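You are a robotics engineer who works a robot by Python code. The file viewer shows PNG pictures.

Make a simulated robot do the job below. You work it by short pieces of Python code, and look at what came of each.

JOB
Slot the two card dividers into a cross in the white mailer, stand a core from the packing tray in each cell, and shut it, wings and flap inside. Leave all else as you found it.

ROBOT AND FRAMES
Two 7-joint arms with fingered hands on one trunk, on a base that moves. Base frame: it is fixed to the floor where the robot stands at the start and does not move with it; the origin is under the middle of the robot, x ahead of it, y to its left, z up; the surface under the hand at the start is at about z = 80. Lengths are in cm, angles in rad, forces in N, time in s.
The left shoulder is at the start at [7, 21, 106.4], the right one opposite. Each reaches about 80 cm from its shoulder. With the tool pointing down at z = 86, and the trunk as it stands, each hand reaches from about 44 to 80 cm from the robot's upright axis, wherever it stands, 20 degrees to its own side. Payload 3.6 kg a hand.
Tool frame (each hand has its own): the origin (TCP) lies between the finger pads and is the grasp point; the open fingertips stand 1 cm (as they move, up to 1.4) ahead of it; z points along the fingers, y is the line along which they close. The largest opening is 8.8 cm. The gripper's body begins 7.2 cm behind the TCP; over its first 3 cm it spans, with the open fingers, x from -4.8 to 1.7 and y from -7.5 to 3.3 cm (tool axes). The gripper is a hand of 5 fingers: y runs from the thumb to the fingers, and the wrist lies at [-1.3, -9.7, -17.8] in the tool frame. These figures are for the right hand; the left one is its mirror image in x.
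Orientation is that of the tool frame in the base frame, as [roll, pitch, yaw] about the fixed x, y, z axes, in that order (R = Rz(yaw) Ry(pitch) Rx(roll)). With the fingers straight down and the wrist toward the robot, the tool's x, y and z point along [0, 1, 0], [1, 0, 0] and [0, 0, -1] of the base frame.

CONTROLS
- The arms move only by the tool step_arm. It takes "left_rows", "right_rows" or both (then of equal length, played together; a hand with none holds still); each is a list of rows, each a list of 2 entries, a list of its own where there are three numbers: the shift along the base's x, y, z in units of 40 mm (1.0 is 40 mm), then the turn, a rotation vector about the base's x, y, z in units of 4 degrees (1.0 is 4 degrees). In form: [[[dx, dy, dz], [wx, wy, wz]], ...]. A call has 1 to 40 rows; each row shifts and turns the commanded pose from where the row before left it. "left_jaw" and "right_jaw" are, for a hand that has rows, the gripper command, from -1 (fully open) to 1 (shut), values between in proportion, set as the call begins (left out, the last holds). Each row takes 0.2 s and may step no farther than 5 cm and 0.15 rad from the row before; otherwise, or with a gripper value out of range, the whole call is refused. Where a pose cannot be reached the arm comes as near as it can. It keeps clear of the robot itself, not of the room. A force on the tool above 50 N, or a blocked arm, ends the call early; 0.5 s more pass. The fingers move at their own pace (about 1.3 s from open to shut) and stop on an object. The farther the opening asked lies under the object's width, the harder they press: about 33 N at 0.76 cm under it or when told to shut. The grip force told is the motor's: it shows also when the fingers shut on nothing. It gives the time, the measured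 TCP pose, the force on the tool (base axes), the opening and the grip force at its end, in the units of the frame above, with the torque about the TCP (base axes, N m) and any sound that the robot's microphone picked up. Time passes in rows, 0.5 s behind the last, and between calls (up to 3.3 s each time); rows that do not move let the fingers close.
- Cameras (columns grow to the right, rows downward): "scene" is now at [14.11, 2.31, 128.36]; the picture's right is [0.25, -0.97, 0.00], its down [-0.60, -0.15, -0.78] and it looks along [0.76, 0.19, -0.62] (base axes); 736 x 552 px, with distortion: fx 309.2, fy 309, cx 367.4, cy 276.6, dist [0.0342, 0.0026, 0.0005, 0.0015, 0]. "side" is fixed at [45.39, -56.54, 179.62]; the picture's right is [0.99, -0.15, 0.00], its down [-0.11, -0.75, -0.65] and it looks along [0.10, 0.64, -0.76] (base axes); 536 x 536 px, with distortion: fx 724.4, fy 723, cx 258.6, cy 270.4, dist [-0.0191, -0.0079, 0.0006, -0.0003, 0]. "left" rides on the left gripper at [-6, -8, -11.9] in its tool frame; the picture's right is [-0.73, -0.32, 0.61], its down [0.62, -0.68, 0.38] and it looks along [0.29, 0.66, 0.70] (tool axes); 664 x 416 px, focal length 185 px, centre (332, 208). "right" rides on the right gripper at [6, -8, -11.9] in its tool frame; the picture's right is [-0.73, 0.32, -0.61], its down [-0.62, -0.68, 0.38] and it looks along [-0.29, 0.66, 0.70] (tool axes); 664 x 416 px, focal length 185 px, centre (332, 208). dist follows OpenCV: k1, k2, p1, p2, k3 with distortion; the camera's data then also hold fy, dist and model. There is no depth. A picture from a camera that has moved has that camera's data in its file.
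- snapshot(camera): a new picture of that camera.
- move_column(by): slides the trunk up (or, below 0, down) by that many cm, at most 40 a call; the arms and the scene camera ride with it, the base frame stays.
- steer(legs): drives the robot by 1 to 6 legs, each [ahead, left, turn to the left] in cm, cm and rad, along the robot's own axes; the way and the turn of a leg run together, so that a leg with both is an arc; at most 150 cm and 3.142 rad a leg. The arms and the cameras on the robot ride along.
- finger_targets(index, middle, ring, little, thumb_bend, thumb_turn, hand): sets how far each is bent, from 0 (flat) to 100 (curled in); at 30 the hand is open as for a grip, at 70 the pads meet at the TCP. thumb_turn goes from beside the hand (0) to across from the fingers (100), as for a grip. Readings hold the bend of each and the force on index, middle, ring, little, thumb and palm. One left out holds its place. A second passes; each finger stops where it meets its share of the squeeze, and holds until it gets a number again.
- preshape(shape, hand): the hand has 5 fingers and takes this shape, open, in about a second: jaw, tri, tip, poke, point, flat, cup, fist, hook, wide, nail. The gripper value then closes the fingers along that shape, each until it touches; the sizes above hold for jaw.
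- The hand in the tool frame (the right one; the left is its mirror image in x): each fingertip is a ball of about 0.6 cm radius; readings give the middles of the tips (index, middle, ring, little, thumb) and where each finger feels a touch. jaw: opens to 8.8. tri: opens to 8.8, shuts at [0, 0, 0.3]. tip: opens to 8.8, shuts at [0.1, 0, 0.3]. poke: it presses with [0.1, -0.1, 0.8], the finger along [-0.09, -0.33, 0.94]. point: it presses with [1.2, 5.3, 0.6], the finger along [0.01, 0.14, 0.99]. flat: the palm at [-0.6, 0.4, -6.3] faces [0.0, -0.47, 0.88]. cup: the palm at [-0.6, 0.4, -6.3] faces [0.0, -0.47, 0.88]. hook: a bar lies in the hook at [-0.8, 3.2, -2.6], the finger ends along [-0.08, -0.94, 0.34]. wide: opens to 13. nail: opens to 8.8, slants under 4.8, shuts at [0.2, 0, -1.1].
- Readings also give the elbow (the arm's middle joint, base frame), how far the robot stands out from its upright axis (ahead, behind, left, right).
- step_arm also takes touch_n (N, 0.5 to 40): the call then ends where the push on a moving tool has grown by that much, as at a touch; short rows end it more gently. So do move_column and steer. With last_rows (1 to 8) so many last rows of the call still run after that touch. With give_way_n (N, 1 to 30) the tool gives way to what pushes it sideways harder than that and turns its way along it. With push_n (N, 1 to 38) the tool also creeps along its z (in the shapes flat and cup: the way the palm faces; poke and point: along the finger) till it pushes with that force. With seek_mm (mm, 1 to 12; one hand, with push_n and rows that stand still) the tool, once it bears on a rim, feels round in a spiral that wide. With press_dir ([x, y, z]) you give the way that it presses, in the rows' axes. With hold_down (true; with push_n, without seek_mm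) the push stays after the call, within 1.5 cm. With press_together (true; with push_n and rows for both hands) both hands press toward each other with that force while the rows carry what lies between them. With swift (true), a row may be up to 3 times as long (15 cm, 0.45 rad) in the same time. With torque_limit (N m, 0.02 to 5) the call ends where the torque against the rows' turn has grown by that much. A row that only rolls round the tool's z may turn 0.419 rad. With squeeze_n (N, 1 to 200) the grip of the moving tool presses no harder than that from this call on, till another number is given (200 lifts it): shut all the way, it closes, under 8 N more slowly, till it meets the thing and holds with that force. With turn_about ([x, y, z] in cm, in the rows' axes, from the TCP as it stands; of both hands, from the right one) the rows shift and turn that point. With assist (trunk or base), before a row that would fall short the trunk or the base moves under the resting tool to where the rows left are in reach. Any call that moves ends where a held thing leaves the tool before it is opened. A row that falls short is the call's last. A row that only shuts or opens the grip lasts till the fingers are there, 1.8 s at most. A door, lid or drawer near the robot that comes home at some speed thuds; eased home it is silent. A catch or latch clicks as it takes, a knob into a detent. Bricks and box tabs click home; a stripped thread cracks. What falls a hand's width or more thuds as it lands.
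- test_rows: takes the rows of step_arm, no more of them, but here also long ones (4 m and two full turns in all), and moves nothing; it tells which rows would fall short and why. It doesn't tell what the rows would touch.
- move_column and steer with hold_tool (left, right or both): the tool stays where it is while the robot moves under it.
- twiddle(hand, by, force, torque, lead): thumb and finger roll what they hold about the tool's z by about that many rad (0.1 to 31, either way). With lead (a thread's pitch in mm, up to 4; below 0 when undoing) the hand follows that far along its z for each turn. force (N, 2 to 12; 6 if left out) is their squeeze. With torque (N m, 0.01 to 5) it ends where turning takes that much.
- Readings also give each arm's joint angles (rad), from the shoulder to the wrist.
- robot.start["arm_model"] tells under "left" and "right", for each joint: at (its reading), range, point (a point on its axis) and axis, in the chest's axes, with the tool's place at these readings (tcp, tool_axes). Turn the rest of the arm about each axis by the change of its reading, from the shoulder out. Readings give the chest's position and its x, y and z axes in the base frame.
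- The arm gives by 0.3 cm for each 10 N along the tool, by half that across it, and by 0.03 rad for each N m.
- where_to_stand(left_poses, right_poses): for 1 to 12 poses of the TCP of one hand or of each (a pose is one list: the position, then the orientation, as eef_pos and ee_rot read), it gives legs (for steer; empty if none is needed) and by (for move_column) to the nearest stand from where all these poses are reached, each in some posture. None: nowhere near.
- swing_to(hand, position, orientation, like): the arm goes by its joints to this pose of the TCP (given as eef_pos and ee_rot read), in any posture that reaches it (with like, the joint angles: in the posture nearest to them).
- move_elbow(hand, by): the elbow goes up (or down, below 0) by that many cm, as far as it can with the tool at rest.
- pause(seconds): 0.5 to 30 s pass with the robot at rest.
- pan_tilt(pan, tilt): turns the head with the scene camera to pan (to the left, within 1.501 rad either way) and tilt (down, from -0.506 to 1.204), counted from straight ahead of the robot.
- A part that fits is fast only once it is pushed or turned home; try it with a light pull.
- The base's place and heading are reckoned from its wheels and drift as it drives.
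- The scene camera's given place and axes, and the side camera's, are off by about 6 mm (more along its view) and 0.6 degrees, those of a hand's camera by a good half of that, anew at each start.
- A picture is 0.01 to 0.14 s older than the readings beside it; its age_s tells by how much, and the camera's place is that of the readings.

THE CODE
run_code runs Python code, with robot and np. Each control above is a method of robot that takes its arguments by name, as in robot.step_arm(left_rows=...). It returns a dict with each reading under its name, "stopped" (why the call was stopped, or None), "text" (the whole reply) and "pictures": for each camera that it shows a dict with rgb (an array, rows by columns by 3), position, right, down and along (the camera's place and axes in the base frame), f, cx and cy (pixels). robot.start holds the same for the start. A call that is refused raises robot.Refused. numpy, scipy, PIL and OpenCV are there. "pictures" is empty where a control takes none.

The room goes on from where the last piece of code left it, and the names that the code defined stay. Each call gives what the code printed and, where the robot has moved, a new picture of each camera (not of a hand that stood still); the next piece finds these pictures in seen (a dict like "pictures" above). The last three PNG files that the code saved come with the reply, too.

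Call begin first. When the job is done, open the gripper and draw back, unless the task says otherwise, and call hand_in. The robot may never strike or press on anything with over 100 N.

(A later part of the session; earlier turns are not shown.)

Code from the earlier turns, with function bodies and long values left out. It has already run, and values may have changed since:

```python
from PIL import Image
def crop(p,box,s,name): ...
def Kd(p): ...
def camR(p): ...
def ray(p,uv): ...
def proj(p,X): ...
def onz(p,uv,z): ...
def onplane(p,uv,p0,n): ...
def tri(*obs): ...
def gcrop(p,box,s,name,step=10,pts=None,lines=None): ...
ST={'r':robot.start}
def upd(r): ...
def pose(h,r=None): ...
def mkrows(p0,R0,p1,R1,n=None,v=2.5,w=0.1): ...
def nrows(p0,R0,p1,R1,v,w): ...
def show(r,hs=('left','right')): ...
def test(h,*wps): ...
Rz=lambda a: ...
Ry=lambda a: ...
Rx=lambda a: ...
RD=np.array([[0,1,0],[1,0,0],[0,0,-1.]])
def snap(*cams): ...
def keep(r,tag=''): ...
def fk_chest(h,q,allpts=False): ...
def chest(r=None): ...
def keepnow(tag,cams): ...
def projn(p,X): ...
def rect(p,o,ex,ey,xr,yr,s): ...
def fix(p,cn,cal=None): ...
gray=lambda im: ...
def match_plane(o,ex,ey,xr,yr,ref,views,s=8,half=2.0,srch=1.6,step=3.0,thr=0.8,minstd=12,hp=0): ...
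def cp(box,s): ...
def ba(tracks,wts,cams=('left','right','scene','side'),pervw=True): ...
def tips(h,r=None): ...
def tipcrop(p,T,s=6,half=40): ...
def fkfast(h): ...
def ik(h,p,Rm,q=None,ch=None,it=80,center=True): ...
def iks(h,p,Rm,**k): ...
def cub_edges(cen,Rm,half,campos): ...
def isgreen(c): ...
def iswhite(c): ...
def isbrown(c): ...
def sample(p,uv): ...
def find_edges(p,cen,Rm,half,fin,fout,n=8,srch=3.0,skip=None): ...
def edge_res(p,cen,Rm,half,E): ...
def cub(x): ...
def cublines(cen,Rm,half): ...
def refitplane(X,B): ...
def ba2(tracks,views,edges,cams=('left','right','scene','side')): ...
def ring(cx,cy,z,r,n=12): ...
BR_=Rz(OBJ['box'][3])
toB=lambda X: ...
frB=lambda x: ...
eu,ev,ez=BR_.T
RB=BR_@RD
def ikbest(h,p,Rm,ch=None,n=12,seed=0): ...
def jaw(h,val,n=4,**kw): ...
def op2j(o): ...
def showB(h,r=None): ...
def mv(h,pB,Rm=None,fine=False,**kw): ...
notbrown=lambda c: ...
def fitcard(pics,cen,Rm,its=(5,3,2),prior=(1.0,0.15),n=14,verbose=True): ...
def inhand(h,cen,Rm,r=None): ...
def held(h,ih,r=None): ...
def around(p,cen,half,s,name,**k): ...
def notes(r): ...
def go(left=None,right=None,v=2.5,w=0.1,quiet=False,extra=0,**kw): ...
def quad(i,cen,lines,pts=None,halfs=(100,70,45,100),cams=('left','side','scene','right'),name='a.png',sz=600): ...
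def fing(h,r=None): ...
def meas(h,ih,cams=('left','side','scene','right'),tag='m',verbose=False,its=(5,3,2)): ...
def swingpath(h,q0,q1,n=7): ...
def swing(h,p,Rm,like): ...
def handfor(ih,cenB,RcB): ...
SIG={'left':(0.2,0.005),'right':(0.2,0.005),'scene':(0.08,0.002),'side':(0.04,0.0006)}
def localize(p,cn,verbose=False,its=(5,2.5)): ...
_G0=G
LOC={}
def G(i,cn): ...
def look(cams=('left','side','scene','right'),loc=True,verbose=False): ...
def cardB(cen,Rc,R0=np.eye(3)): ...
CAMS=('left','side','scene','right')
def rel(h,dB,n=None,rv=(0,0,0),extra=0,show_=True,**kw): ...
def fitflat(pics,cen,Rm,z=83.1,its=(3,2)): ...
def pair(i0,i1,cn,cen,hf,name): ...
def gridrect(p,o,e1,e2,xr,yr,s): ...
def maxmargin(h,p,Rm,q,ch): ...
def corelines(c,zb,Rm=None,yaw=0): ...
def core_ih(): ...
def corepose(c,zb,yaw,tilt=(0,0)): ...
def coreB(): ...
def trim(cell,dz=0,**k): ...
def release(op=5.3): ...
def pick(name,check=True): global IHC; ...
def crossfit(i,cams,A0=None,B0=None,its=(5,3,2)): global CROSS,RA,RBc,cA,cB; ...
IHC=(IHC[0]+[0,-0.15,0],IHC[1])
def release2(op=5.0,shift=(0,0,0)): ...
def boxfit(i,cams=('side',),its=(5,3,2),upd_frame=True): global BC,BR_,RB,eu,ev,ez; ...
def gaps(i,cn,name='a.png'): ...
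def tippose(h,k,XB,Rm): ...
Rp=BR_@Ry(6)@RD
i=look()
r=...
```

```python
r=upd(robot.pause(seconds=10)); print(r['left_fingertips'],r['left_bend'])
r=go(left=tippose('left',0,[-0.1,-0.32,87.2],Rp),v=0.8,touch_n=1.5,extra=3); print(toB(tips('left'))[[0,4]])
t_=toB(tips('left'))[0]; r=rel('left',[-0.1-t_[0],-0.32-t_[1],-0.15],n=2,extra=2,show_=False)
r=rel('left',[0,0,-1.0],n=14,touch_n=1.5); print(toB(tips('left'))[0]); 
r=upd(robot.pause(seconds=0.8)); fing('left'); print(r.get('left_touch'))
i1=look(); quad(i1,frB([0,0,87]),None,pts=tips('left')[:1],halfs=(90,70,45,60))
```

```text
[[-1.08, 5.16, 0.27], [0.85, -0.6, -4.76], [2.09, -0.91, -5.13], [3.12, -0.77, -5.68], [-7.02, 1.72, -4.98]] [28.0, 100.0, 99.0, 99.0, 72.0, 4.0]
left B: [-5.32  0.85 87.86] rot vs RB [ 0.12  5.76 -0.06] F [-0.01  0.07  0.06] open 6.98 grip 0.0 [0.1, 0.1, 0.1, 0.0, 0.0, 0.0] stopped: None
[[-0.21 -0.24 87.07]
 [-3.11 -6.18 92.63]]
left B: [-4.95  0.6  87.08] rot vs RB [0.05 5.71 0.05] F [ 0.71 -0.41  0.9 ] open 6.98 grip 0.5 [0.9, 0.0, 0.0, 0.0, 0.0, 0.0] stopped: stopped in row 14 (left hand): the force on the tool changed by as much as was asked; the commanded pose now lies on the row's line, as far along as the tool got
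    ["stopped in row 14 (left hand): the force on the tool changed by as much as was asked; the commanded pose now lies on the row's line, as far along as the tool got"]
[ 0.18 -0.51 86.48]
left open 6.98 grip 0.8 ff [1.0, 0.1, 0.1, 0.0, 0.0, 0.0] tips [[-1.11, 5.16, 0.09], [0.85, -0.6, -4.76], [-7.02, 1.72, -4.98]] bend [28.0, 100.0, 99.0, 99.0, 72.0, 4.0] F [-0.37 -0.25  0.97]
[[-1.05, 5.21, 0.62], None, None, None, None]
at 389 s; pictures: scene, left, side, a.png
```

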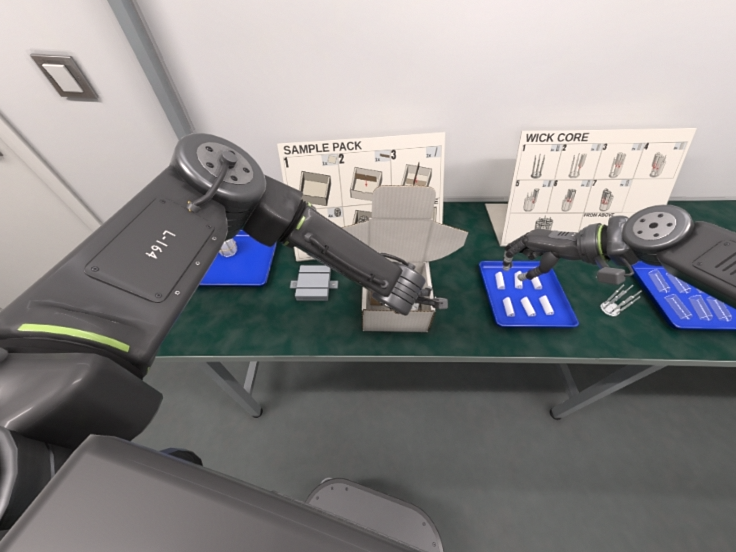

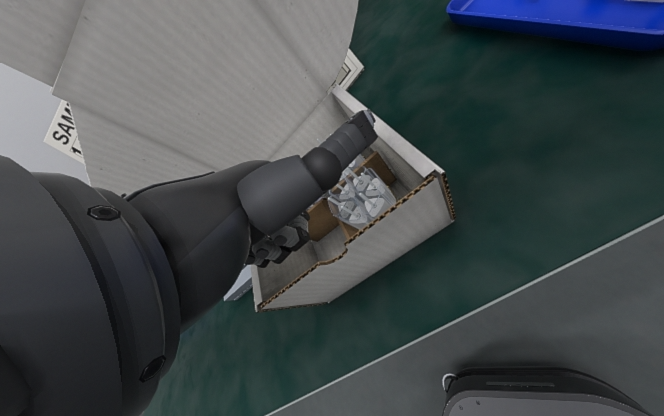

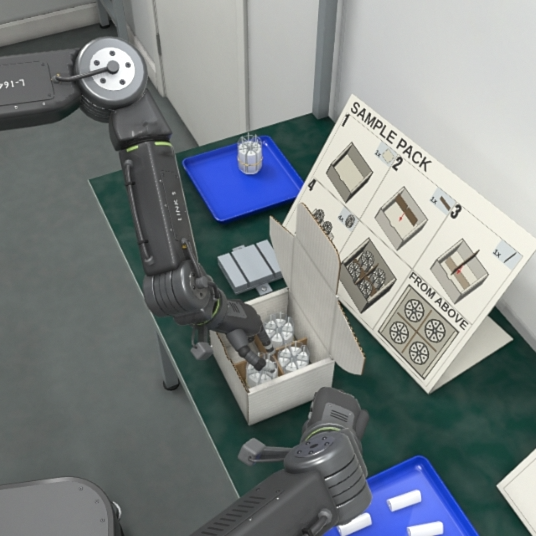

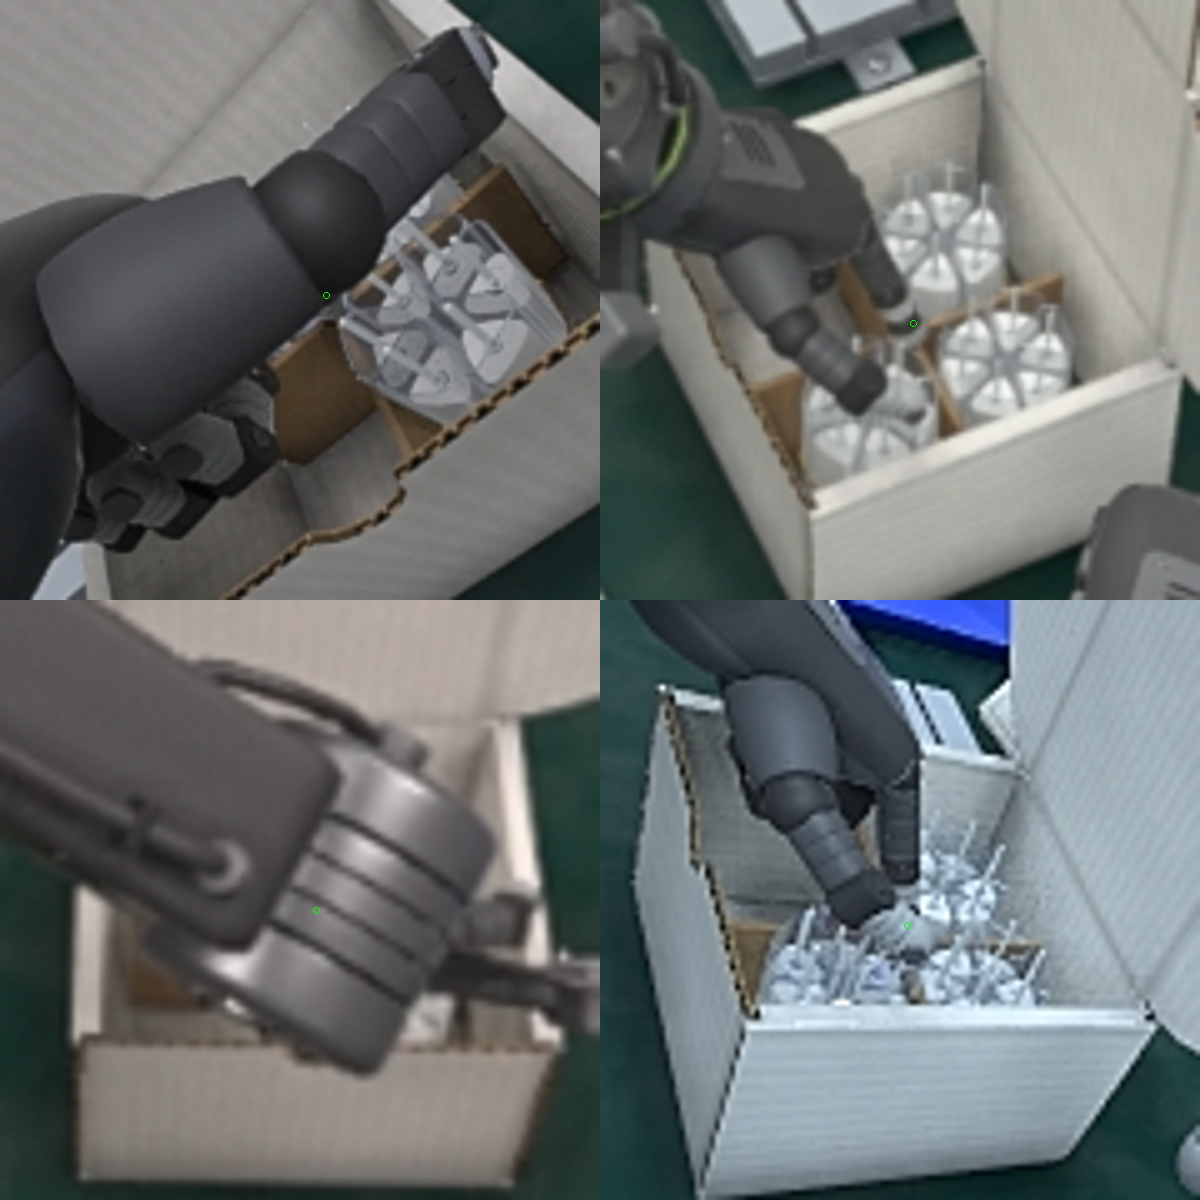

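```python
p0=toB(tips('left'))[0]
r=rel('left',[0.15,0.34,-0.03],n=6,extra=3); fing('left'); print(toB(tips('left'))[0]-p0)
i2=look(('side',))
r=rel('left',[0,0,1.5],n=4,show_=False); r=rel('left',[-1,0,7],n=5,show_=False)
r=mv('left',[-5,6,97],RB); r=upd(robot.preshape(shape='flat',hand='left')); r=mv('left',[-4,6,96],RB,extra=4)
i=look(loc=False); boxfit(i,upd_frame=False)
for cn in CAMS: LOC[(i,cn)]=localize(_G0(i,cn),cn)
gaps(i,'left')
Image.fromarray(pair(i1,i2,'side',frB([0,0,87]),60,0)).save('b.png')
```

```text
left B: [-4.95  1.09 87.05] rot vs RB [-0.05  5.59 -0.07] F [-0.06 -0.03  1.83] open 6.94 grip 0.7 [1.9, 0.0, 0.0, 0.0, 0.1, 0.0] stopped: None
left open 6.94 grip 0.7 ff [1.9, 0.0, 0.0, 0.0, 0.1, 0.0] tips [[-1.11, 4.97, 0.16], [0.85, -0.6, -4.76], [-7.02, 1.72, -4.98]] bend [29.0, 100.0, 99.0, 99.0, 72.0, 4.0] F [-0.06 -0.03  1.83]
[-0.18  0.46 -0.05]
left B: [-4.95  5.89 96.97] rot vs RB [-0.46  0.02 -0.12] F [-0.42  1.06  0.6 ] open 6.99 grip 0.1 [0.0, 0.0, 0.0, 0.1, 0.0, 0.0] stopped: None
left B: [-4.08  6.28 95.93] rot vs RB [ 0.4   0.15 -0.18] F [ 0.14  0.13 -0.13] open 0.00 grip 0.1 [0.1, 0.1, 0.0, 0.0, 0.1, 0.0] stopped: None
  box n [72] med 0.08 moved (B0 axes) [0.39 0.14] yaw -0.76
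cam [-12.05   0.16 107.11]
at 397 s; pictures: scene, left, side, a.png, b.png
```

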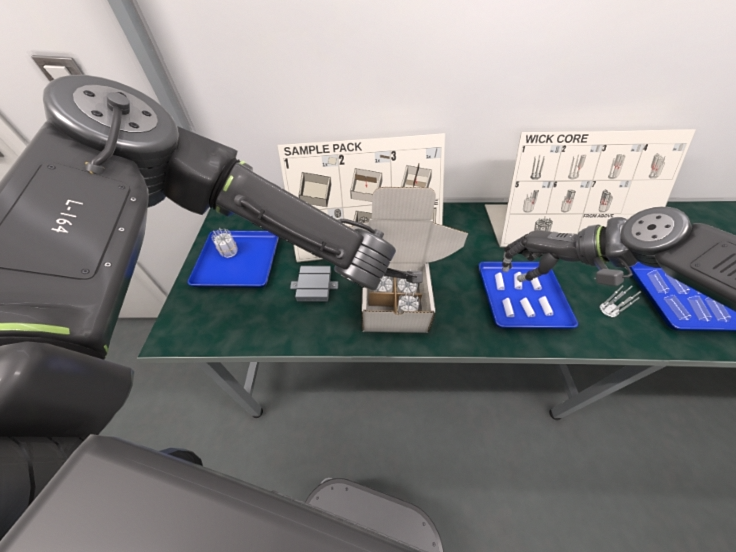

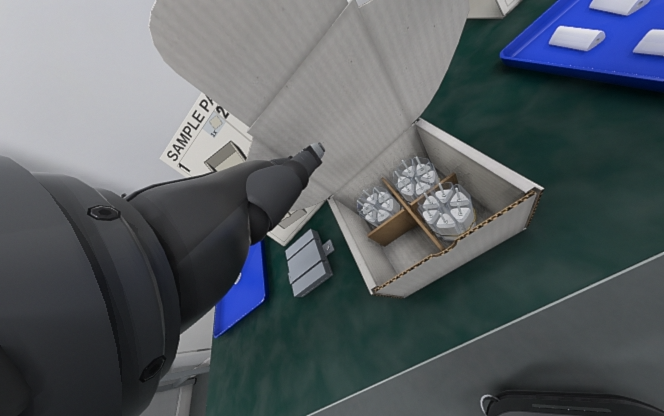

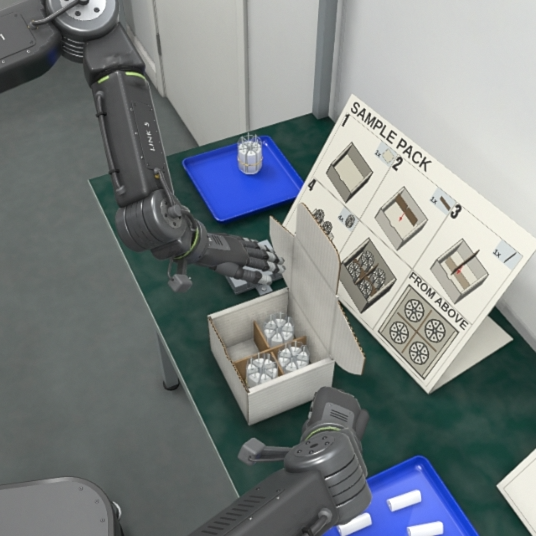

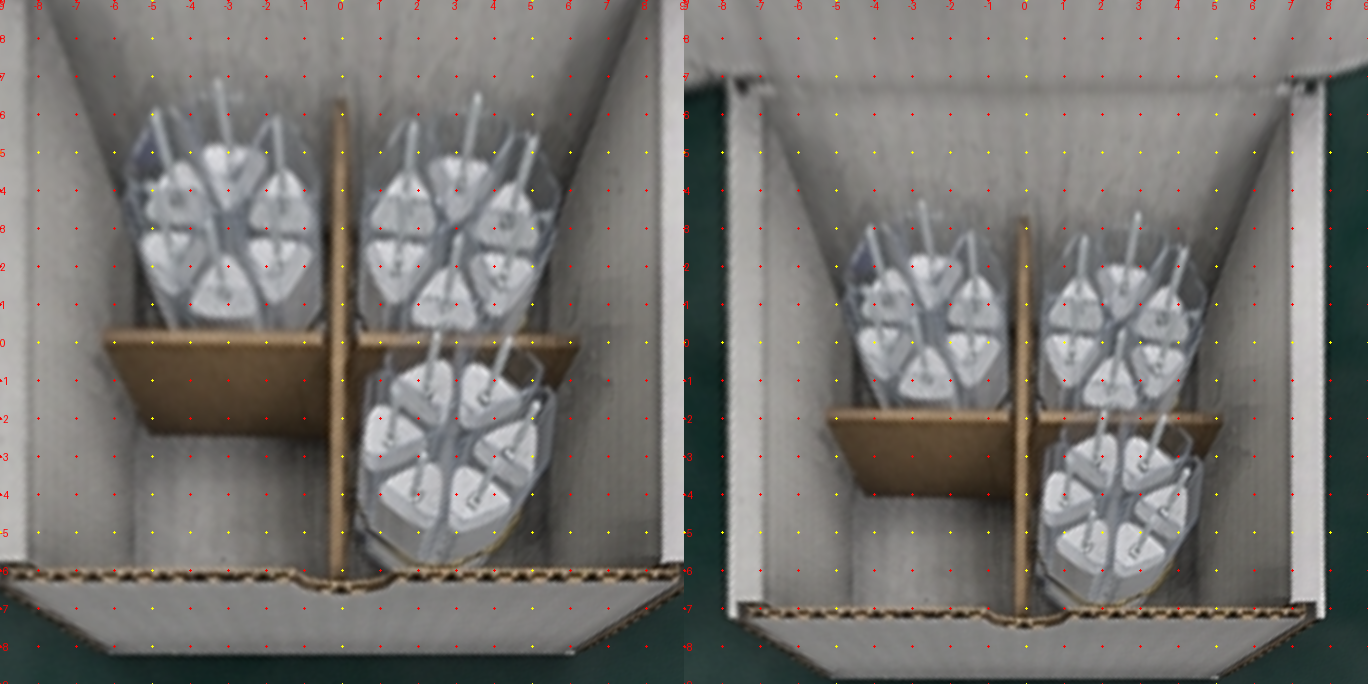

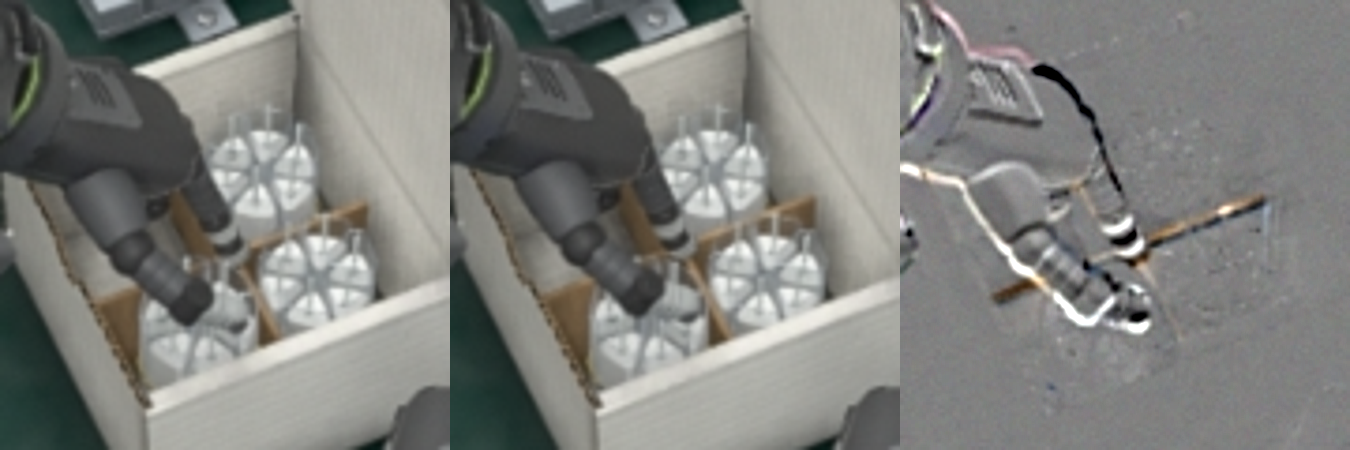

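```python
r=mv('left',[-6,16,100],RB)
r=upd(robot.preshape(shape='tri',hand='left')); r=upd(robot.pause(seconds=1)); print(r['left_bend'])
pick('BL')
cell=(-3.0,3.1); yaw=-45
r=go(left=corepose((4,35),92,5),v=2,quiet=True)
r=go(left=corepose((-3,20),92,-20),v=2,quiet=True)
r=go(left=corepose(cell,91,yaw),v=2)
r=go(left=corepose(cell,86.8,yaw),v=0.8,touch_n=2,extra=3); coreB(); fing('left'); print(r['left_joint angles'])
i=look(); o_,Rc=held('left',IHC)
quad(i,o_+[0,0,2],corelines(o_,0,Rc),halfs=(110,70,45,60))
```

```text
left B: [-5.98 16.12 99.97] rot vs RB [-0.34  0.03  0.22] F [ 0.4  -0.43 -0.4 ] open 0.00 grip 0.0 [0.0, 0.0, 0.0, 0.1, 0.0, 0.0] stopped: None
[30.0, 30.0, 95.0, 96.0, 34.0, 97.0]
left B: [-2.93 19.7  98.02] rot vs RB [ 0.17 -0.21 -1.73] F [-0.52 -1.1   0.  ] open 6.60 grip 0.1 [0.1, 0.1, 0.0, 0.0, 0.0, 0.1] stopped: None
left B: [17.14 46.35 95.07] rot vs RB [-0.24  0.06 15.98] F [ 0.26  0.55 -0.5 ] open 6.59 grip 0.1 [0.1, 0.0, 0.0, 0.1, 0.1, 0.0] stopped: None
left B: [17.24 46.29 90.15] rot vs RB [-0.12  0.02 16.55] F [-0.06  0.31 -0.13] open 6.59 grip 0.0 [0.0, 0.1, 0.0, 0.1, 0.0, 0.0] stopped: None
left B: [17.11 46.17 86.82] rot vs RB [-0.12  0.02 16.55] F [-0.19 -0.67  0.8 ] open 6.59 grip 0.2 [0.1, 0.0, 0.1, 0.0, 0.0, 0.1] stopped: None
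left open 3.92 grip 12.8 ff [4.8, 6.2, 0.0, 0.0, 11.7, 0.0] tips [[-0.71, 2.56, 0.41], [0.82, 2.56, 0.3], [-0.08, -2.81, 0.32]] bend [52.0, 52.0, 99.0, 100.0, 52.0, 100.0] F [-0.1   0.16  0.  ]
[[-0.63, 2.23, 0.37], [0.79, 2.24, 0.31], None, None, [0.08, -2.51, 0.28]]
left B: [17.19 46.12 97.86] rot vs RB [-0.16 -0.12 16.38] F [-0.19  0.19 -0.18] open 3.88 grip 12.3 [5.1, 6.8, 0.0, 0.0, 11.9, 0.1] stopped: None
left open 3.88 grip 12.3 ff [5.1, 6.8, 0.0, 0.0, 11.9, 0.1] tips [[-0.83, 2.53, 0.44], [0.71, 2.53, 0.33], [-0.01, -2.92, 0.22]] bend [53.0, 52.0, 100.0, 100.0, 54.0, 100.0] F [-0.19  0.19 -0.18]
0.045 -0.10250000000000004 [0.07 0.15 6.46]
left B: [-2.93  2.84 97.27] rot vs RB [ -0.13   0.15 -44.7 ] F [ 0.04 -0.22 -0.2 ] open 3.97 grip 11.6 [5.0, 6.8, 0.1, 0.0, 11.8, 0.0] stopped: None
left B: [-3.04  3.04 93.13] rot vs RB [ -0.13   0.15 -44.7 ] F [-0.09  0.22 -0.49] open 3.97 grip 11.6 [4.8, 6.7, 0.1, 0.0, 11.6, 0.1] stopped: None
   core base B [-3.11  3.14 86.67] axis [0. 0. 1.]
left open 3.97 grip 11.6 ff [4.8, 6.7, 0.1, 0.0, 11.6, 0.1] tips [[-0.82, 2.5, 0.28], [0.71, 2.53, 0.33], [-0.05, -2.91, 0.35]] bend [53.0, 53.0, 100.0, 100.0, 52.0, 99.0] F [-0.09  0.22 -0.49]
[1.477, 0.716, -1.953, 1.857, 0.752, -0.74, 1.07]
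at 426 s; pictures: scene, left, side, a.png
```

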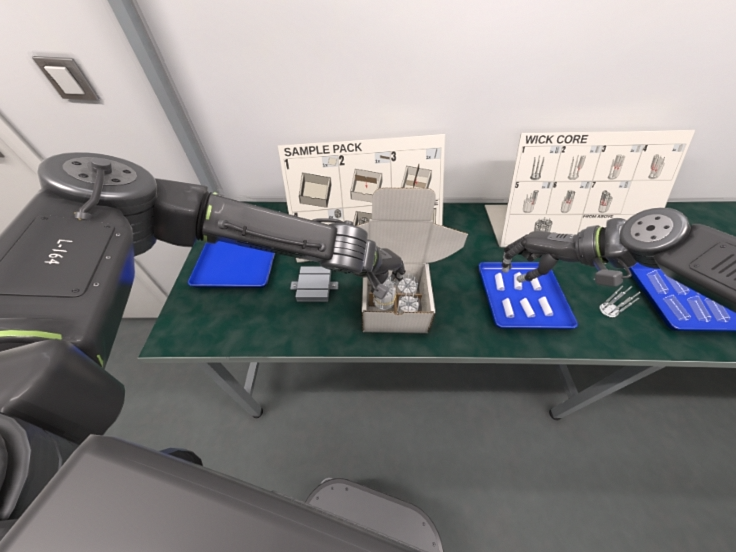

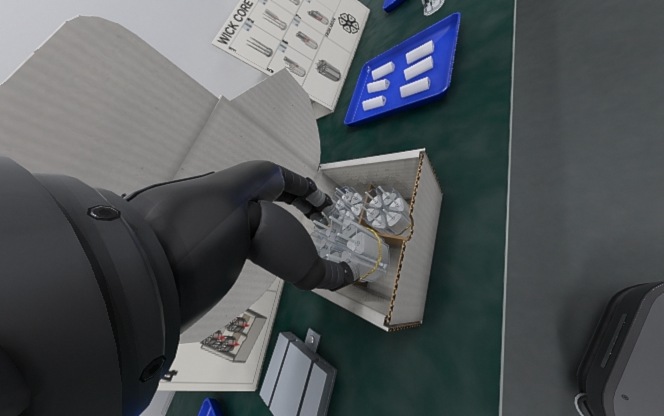

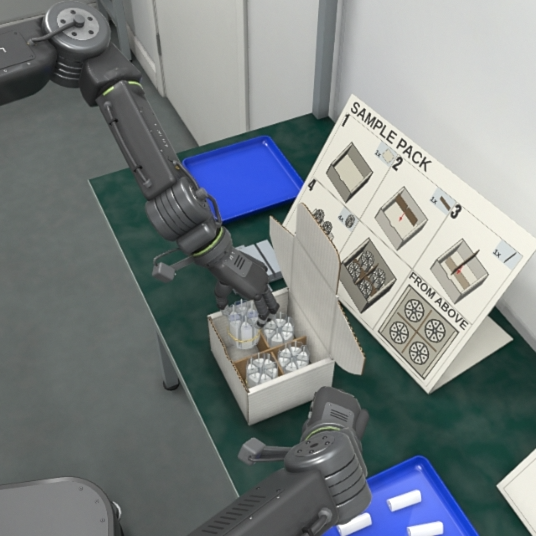

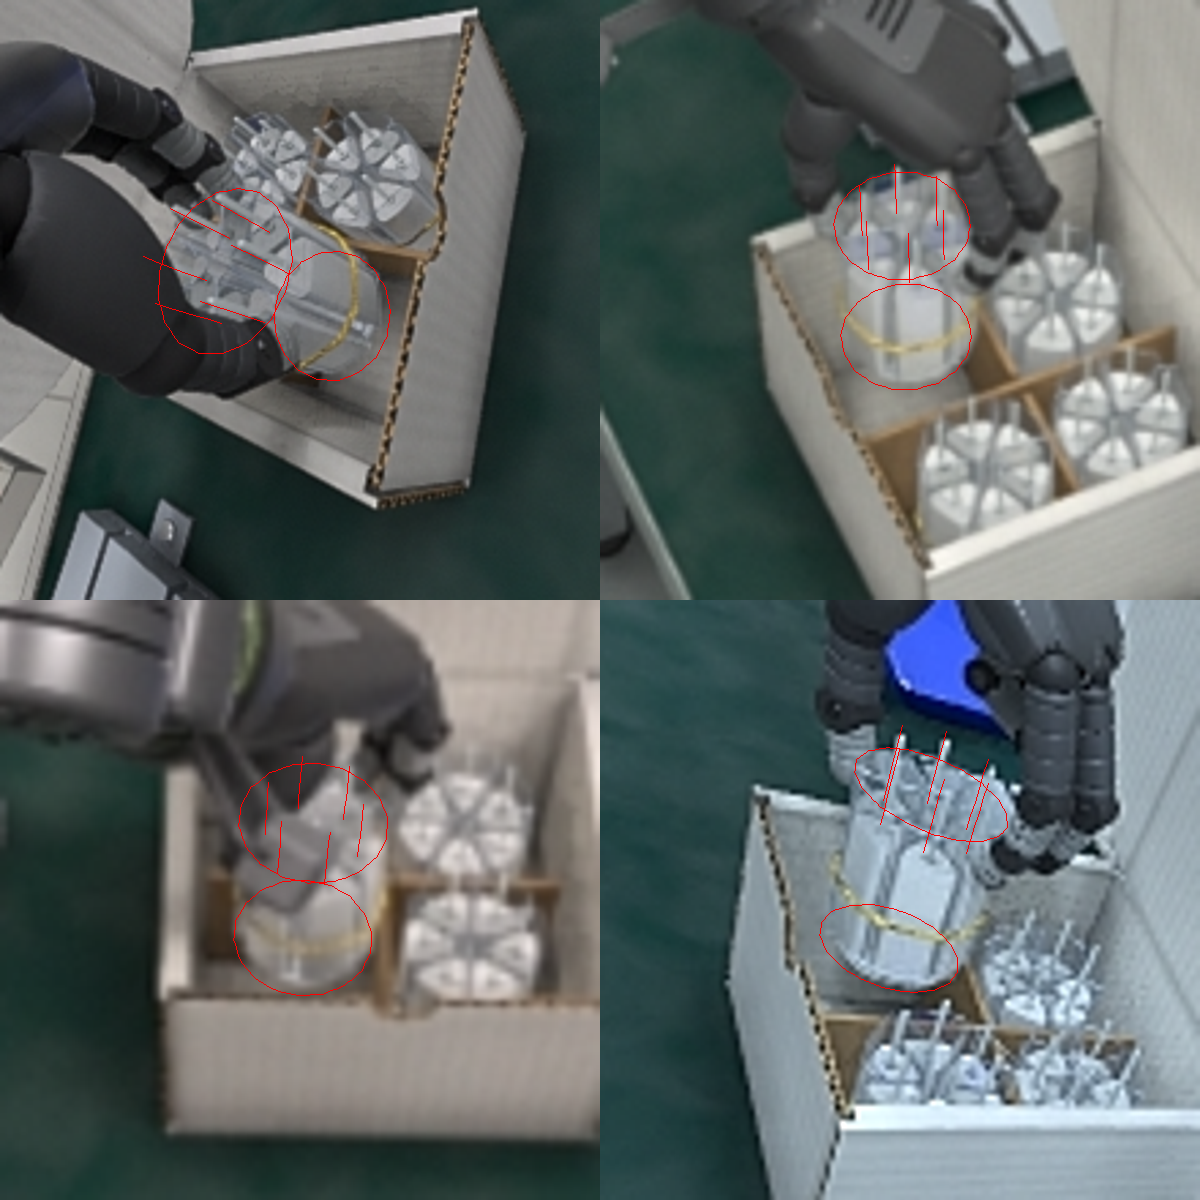

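```python
r=rel('left',[0.05,0,-3.0],n=8,touch_n=1.5,extra=1,show_=False); coreB()
if not r['stopped']:
    o_,_=held('left',IHC); r=rel('left',[0,0,80.6-o_[2]],n=12,touch_n=1.5,extra=3); coreB(); fing('left')
if not r['stopped']:
    r=release2(5.1)
    r=rel('left',[-0.5,0.3,8],n=6)
    r=mv('left',[-6,7,99],RB); r=upd(robot.preshape(shape='flat',hand='left')); r=mv('left',[-4,6,96],RB,extra=4)
i=look(loc=False); boxfit(i)
for cn in CAMS: LOC[(i,cn)]=localize(_G0(i,cn),cn)
gaps(i,'left'); iFull=i
```

```text
core base B [-3.04  3.09 83.69] axis [0. 0. 1.]
left B: [-2.94  2.8  86.92] rot vs RB [ -0.13   0.15 -44.7 ] F [ 0.2  -0.29 -0.52] open 3.97 grip 12.0 [4.7, 6.8, 0.0, 0.0, 11.5, 0.0] stopped: None
   core base B [-3.    2.9  80.46] axis [0. 0. 1.]
left open 3.97 grip 12.0 ff [4.7, 6.8, 0.0, 0.0, 11.5, 0.0] tips [[-0.82, 2.5, 0.28], [0.71, 2.53, 0.33], [-0.05, -2.91, 0.35]] bend [53.0, 53.0, 100.0, 100.0, 52.0, 99.0] F [ 0.2  -0.29 -0.52]
left open 5.22 grip 0.2 ff [0.1, 0.1, 0.0, 0.1, 0.0, 0.1] tips [[-0.77, 3.09, 0.36], [0.81, 3.05, 0.32], [-0.01, -3.3, 0.29]] bend [47.0, 47.0, 96.0, 97.0, 46.0, 99.0] F [-0.05 -0.01 -0.18]
left B: [-3.33  3.3  97.33] rot vs RB [ -0.13   0.15 -44.7 ] F [ 0.95  0.04 -0.6 ] open 5.22 grip 0.1 [0.0, 0.1, 0.0, 0.0, 0.0, 0.0] stopped: None
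left B: [-5.92  7.06 98.98] rot vs RB [ 0.17 -0.55 -0.07] F [0.43 0.4  0.1 ] open 5.22 grip 0.0 [0.0, 0.0, 0.1, 0.0, 0.1, 0.0] stopped: None
left B: [-4.13  5.95 96.03] rot vs RB [ 0.    0.38 -0.18] F [ 0.29 -0.06 -0.09] open 8.06 grip 0.1 [0.0, 0.1, 0.0, 0.0, 0.0, 0.1] stopped: None
  box n [71] med 0.08 moved (B0 axes) [0.39 0.14] yaw -0.76
cam [-12.19  -0.12 107.21]
at 442 s; pictures: scene, left, side, a.png
```

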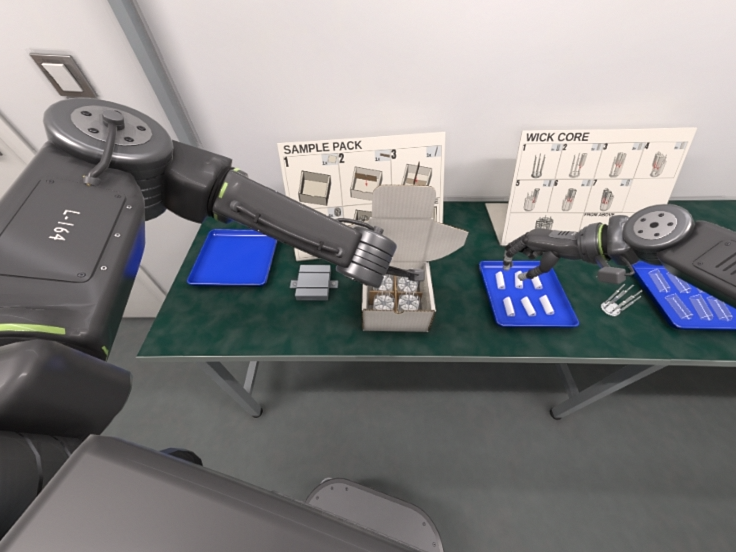

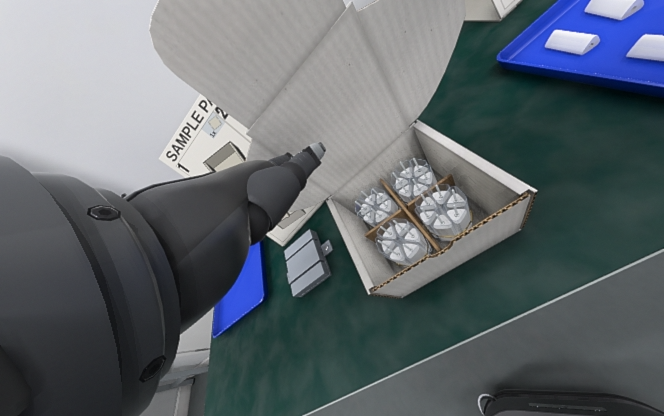

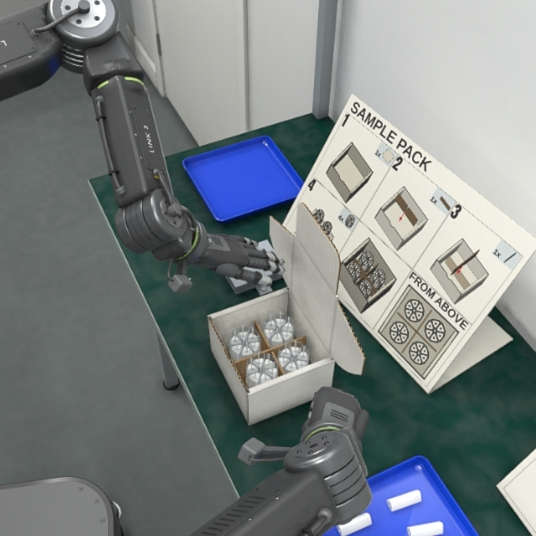

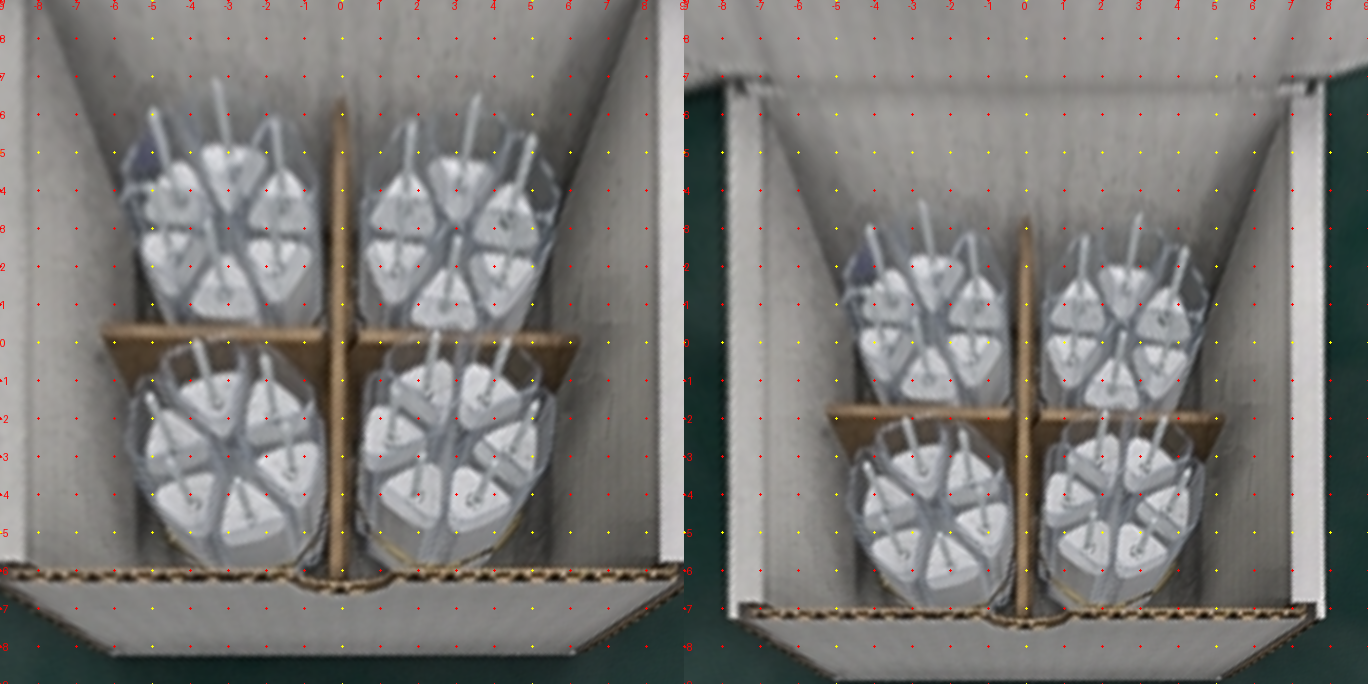

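```python
HU,HZ,LL_,WV=6.98,89.15,13.5,6.65
def lidax(th): t=np.radians(th); return np.array([-np.sin(t),0,np.cos(t)]),np.array([-np.cos(t),0,-np.sin(t)])
def wingpt(sg,th,ph,s,w,off=0):
    d,n=lidax(th); f=np.radians(ph); y=np.array([0,sg,0.])
    return np.array([HU,0,HZ])+s*d+WV*y+w*(np.sin(f)*n+np.cos(f)*y)+off*(-np.cos(f)*n+np.sin(f)*y)
def lidpt(th,s,v,off=0):
    d,n=lidax(th); return np.array([HU,v,HZ])+s*d-off*n
def flappt(th,ps,w,v,off=0):
    d2,n2=lidax(th+ps); return lidpt(th,LL_,v)+w*d2-off*n2
WOUT=[(0.15,0),(0.3,1.4),(1.3,3.75),(3.0,5.8),(5.85,8.2),(10.05,8.2),(13.0,0)]
FOUT=[(0,-6.2),(6.2,-6.2),(7.4,-5.7),(8,-4.4),(8,4.4),(7.4,5.7),(6.2,6.2),(0,6.2)]
def lidlines(th,pl_,pr_,ps):
    L_=[]; poly=lambda P:list(zip(P[:-1],P[1:]))
    L_+=poly([lidpt(th,0,WV),lidpt(th,LL_,WV),lidpt(th,LL_,-WV),lidpt(th,0,-WV)])
    for sg,ph in((1,pl_),(-1,pr_)): L_+=poly([wingpt(sg,th,ph,s,w) for s,w in WOUT])
    L_+=poly([flappt(th,ps,w,v) for w,v in FOUT])
    return [(frB(a_),frB(b_)) for a_,b_ in L_]
quad(iFull,frB([5,0,97]),lidlines(0,0,0,0),halfs=(200,125,85,110))
RWL=BR_@Rz(-85)@RD; RWR=BR_@Rz(85)@RD
tipL=np.array([-1.1,5.2,0.1]); tipR=np.array([1.1,5.2,0.1])
for th,ph in((0,-10),(0,45),(0,95),(40,92)):
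    iks('left',frB(wingpt(1,th,ph,8.5,5.8,0.8))-RWL@tipL,RWL,q=[1.48,0.5,-1.87,1.24,1.93,-0.64,-0.55]); iks('right',frB(wingpt(-1,th,ph,8.5,5.8,0.8))-RWR@tipR,RWR)
```

```text
left [60.2  26.91 97.75] err 0.00 0.000 margin 0.39 q [ 1.41  0.82 -1.63  1.1   2.15 -1.02 -1.16] elbow [ 29.77  41.49 121.77] wrist [ 57.9   36.4  115.54]
right [69.83 -6.74 97.75] err 6.06 0.073 margin 0.00 q [ 1.41  0.01 -1.6   0.18  2.28 -1.41 -1.69] elbow [ 37.42 -18.55 120.68] wrist [ 66.23 -16.58 115.95]
left [55.32 24.57 97.75] err 0.00 0.000 margin 0.52 q [ 1.42  0.97 -1.67  1.44  2.05 -0.9  -0.97] elbow [ 26.63  44.61 122.48] wrist [ 53.03  34.06 115.54]
right [64.46 -7.34 97.75] err 0.64 0.046 margin 0.00 q [ 1.41 -0.   -1.71  0.15  2.36 -1.41 -1.71] elbow [ 37.34 -18.13 120.43] wrist [ 66.18 -16.74 115.64]
left [54.3  19.72 97.75] err 0.00 0.000 margin 0.59 q [ 1.44  0.93 -1.7   1.55  1.95 -0.82 -0.79] elbow [ 27.63  43.76 122.65] wrist [ 52.01  29.22 115.54]
right [61.03 -3.77 97.75] err 0.00 0.000 margin 0.18 q [ 1.43  0.18 -1.69  0.66  2.26 -1.24 -1.45] elbow [ 37.47 -23.79 121.11] wrist [ 64.11 -13.04 115.53]
left [50.3  18.9  92.02] err 0.00 0.000 margin 0.73 q [ 1.31  0.97 -1.72  1.67  1.82 -0.68 -0.73] elbow [ 26.01  44.68 120.18] wrist [ 48.01  28.39 109.8 ]
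right [57.19 -5.18 92.02] err 0.00 0.000 margin 0.34 q [ 1.34  0.34 -1.69  0.95  2.17 -1.08 -1.39] elbow [ 36.09 -28.57 118.32] wrist [ 60.28 -14.46 109.8 ]
at 442 s; pictures: a.png
```

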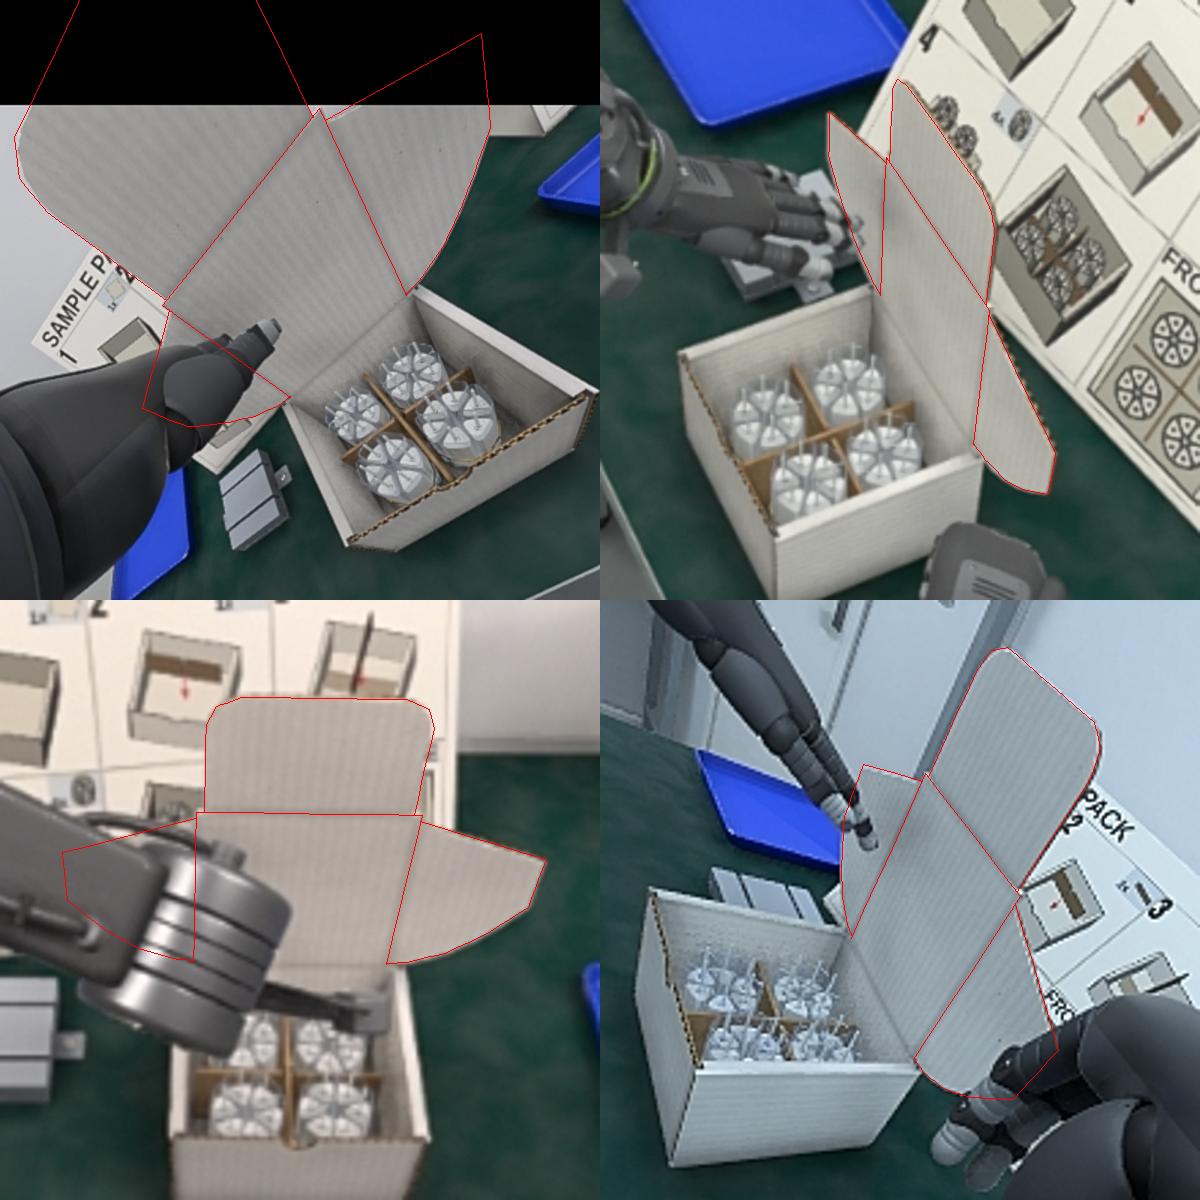

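```python
print('table edge',toB(onz(G(iFull,'scene'),(400,359),80)),toB(onz(G(iFull,'scene'),(200,358),80)),toB(onz(G(iFull,'scene'),(600,361),80)))
for bu in (-52,-47,-42):
  for zc in (115,124):
    ch=(frB([bu,0,zc]),BR_); out=[]
    for yw in (-85,-70):
      Rw=BR_@Rz(yw)@RD
      for th,ph in((0,-10),(0,95),(45,92)):
        s=ik('left',frB(wingpt(1,th,ph,8.5,5.8,0.8))-Rw@tipL,Rw,q=[1.48,0.7,-1.87,1.24,1.93,-0.64,-0.55],ch=ch); out.append(s['m'] if s['ep']<0.1 else -s['ep'])
    for yw,pt_,pit in ((-20,[-9,2,97],-45),(-60,[-3,4,91],0),(0,[-3,2,91],0)):
        Rw=BR_@Rz(yw)@Ry(pit)@RD; s=ik('left',frB(pt_)-Rw@tipL,Rw,q=[1.48,0.9,-1.87,1.8,0.9,-0.64,1],ch=ch); out.append(s['m'] if s['ep']<0.1 else -s['ep'])
    print(bu,zc,np.array(out))
```

```text
table edge [-14.23  -0.76  80.  ] [-14.56  43.6   80.  ] [-13.56 -44.72  80.  ]
-52 115 [ 0.18  0.39  0.52  0.39  0.53  0.62 -0.27  0.52  0.27]
-52 124 [0.27 0.49 0.62 0.49 0.65 0.73 0.24 0.63 0.19]
-47 115 [ 0.29  0.45  0.57  0.45  0.56  0.41 -2.67  0.32  0.17]
-47 124 [0.39 0.56 0.68 0.57 0.61 0.52 0.16 0.44 0.12]
-42 115 [ 0.36  0.49  0.37  0.49  0.36  0.22 -3.94  0.14  0.03]
-42 124 [0.47 0.56 0.48 0.63 0.4  0.34 0.11 0.26 0.05]
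at 442 s; pictures: none, as the robot has not moved
```

```python
import time
print(WOUT,FOUT,WV,LL_,SIG)
print(RWL,RWR,tipL,tipR)
i=look()
Image.fromarray(G(i,'side')['rgb']).resize((1072,1072),Image.BICUBIC).save('a.png')
Image.fromarray(G(i,'scene')['rgb']).resize((1472,1104),Image.BICUBIC).save('b.png')
```

```text
[(0.15, 0), (0.3, 1.4), (1.3, 3.75), (3.0, 5.8), (5.85, 8.2), (10.05, 8.2), (13.0, 0)] [(0, -6.2), (6.2, -6.2), (7.4, -5.7), (8, -4.4), (8, 4.4), (7.4, 5.7), (6.2, 6.2), (0, 6.2)] 6.65 13.5 {'left': (0.2, 0.005), 'right': (0.2, 0.005), 'scene': (0.08, 0.002), 'side': (0.04, 0.0006)}
[[ 0.93  0.36  0.  ]
 [ 0.36 -0.93  0.  ]
 [ 0.    0.   -1.  ]] [[-0.98 -0.19  0.  ]
 [-0.19  0.98  0.  ]
 [ 0.    0.   -1.  ]] [-1.1  5.2  0.1] [1.1 5.2 0.1]
at 442 s; pictures: a.png, b.png
```

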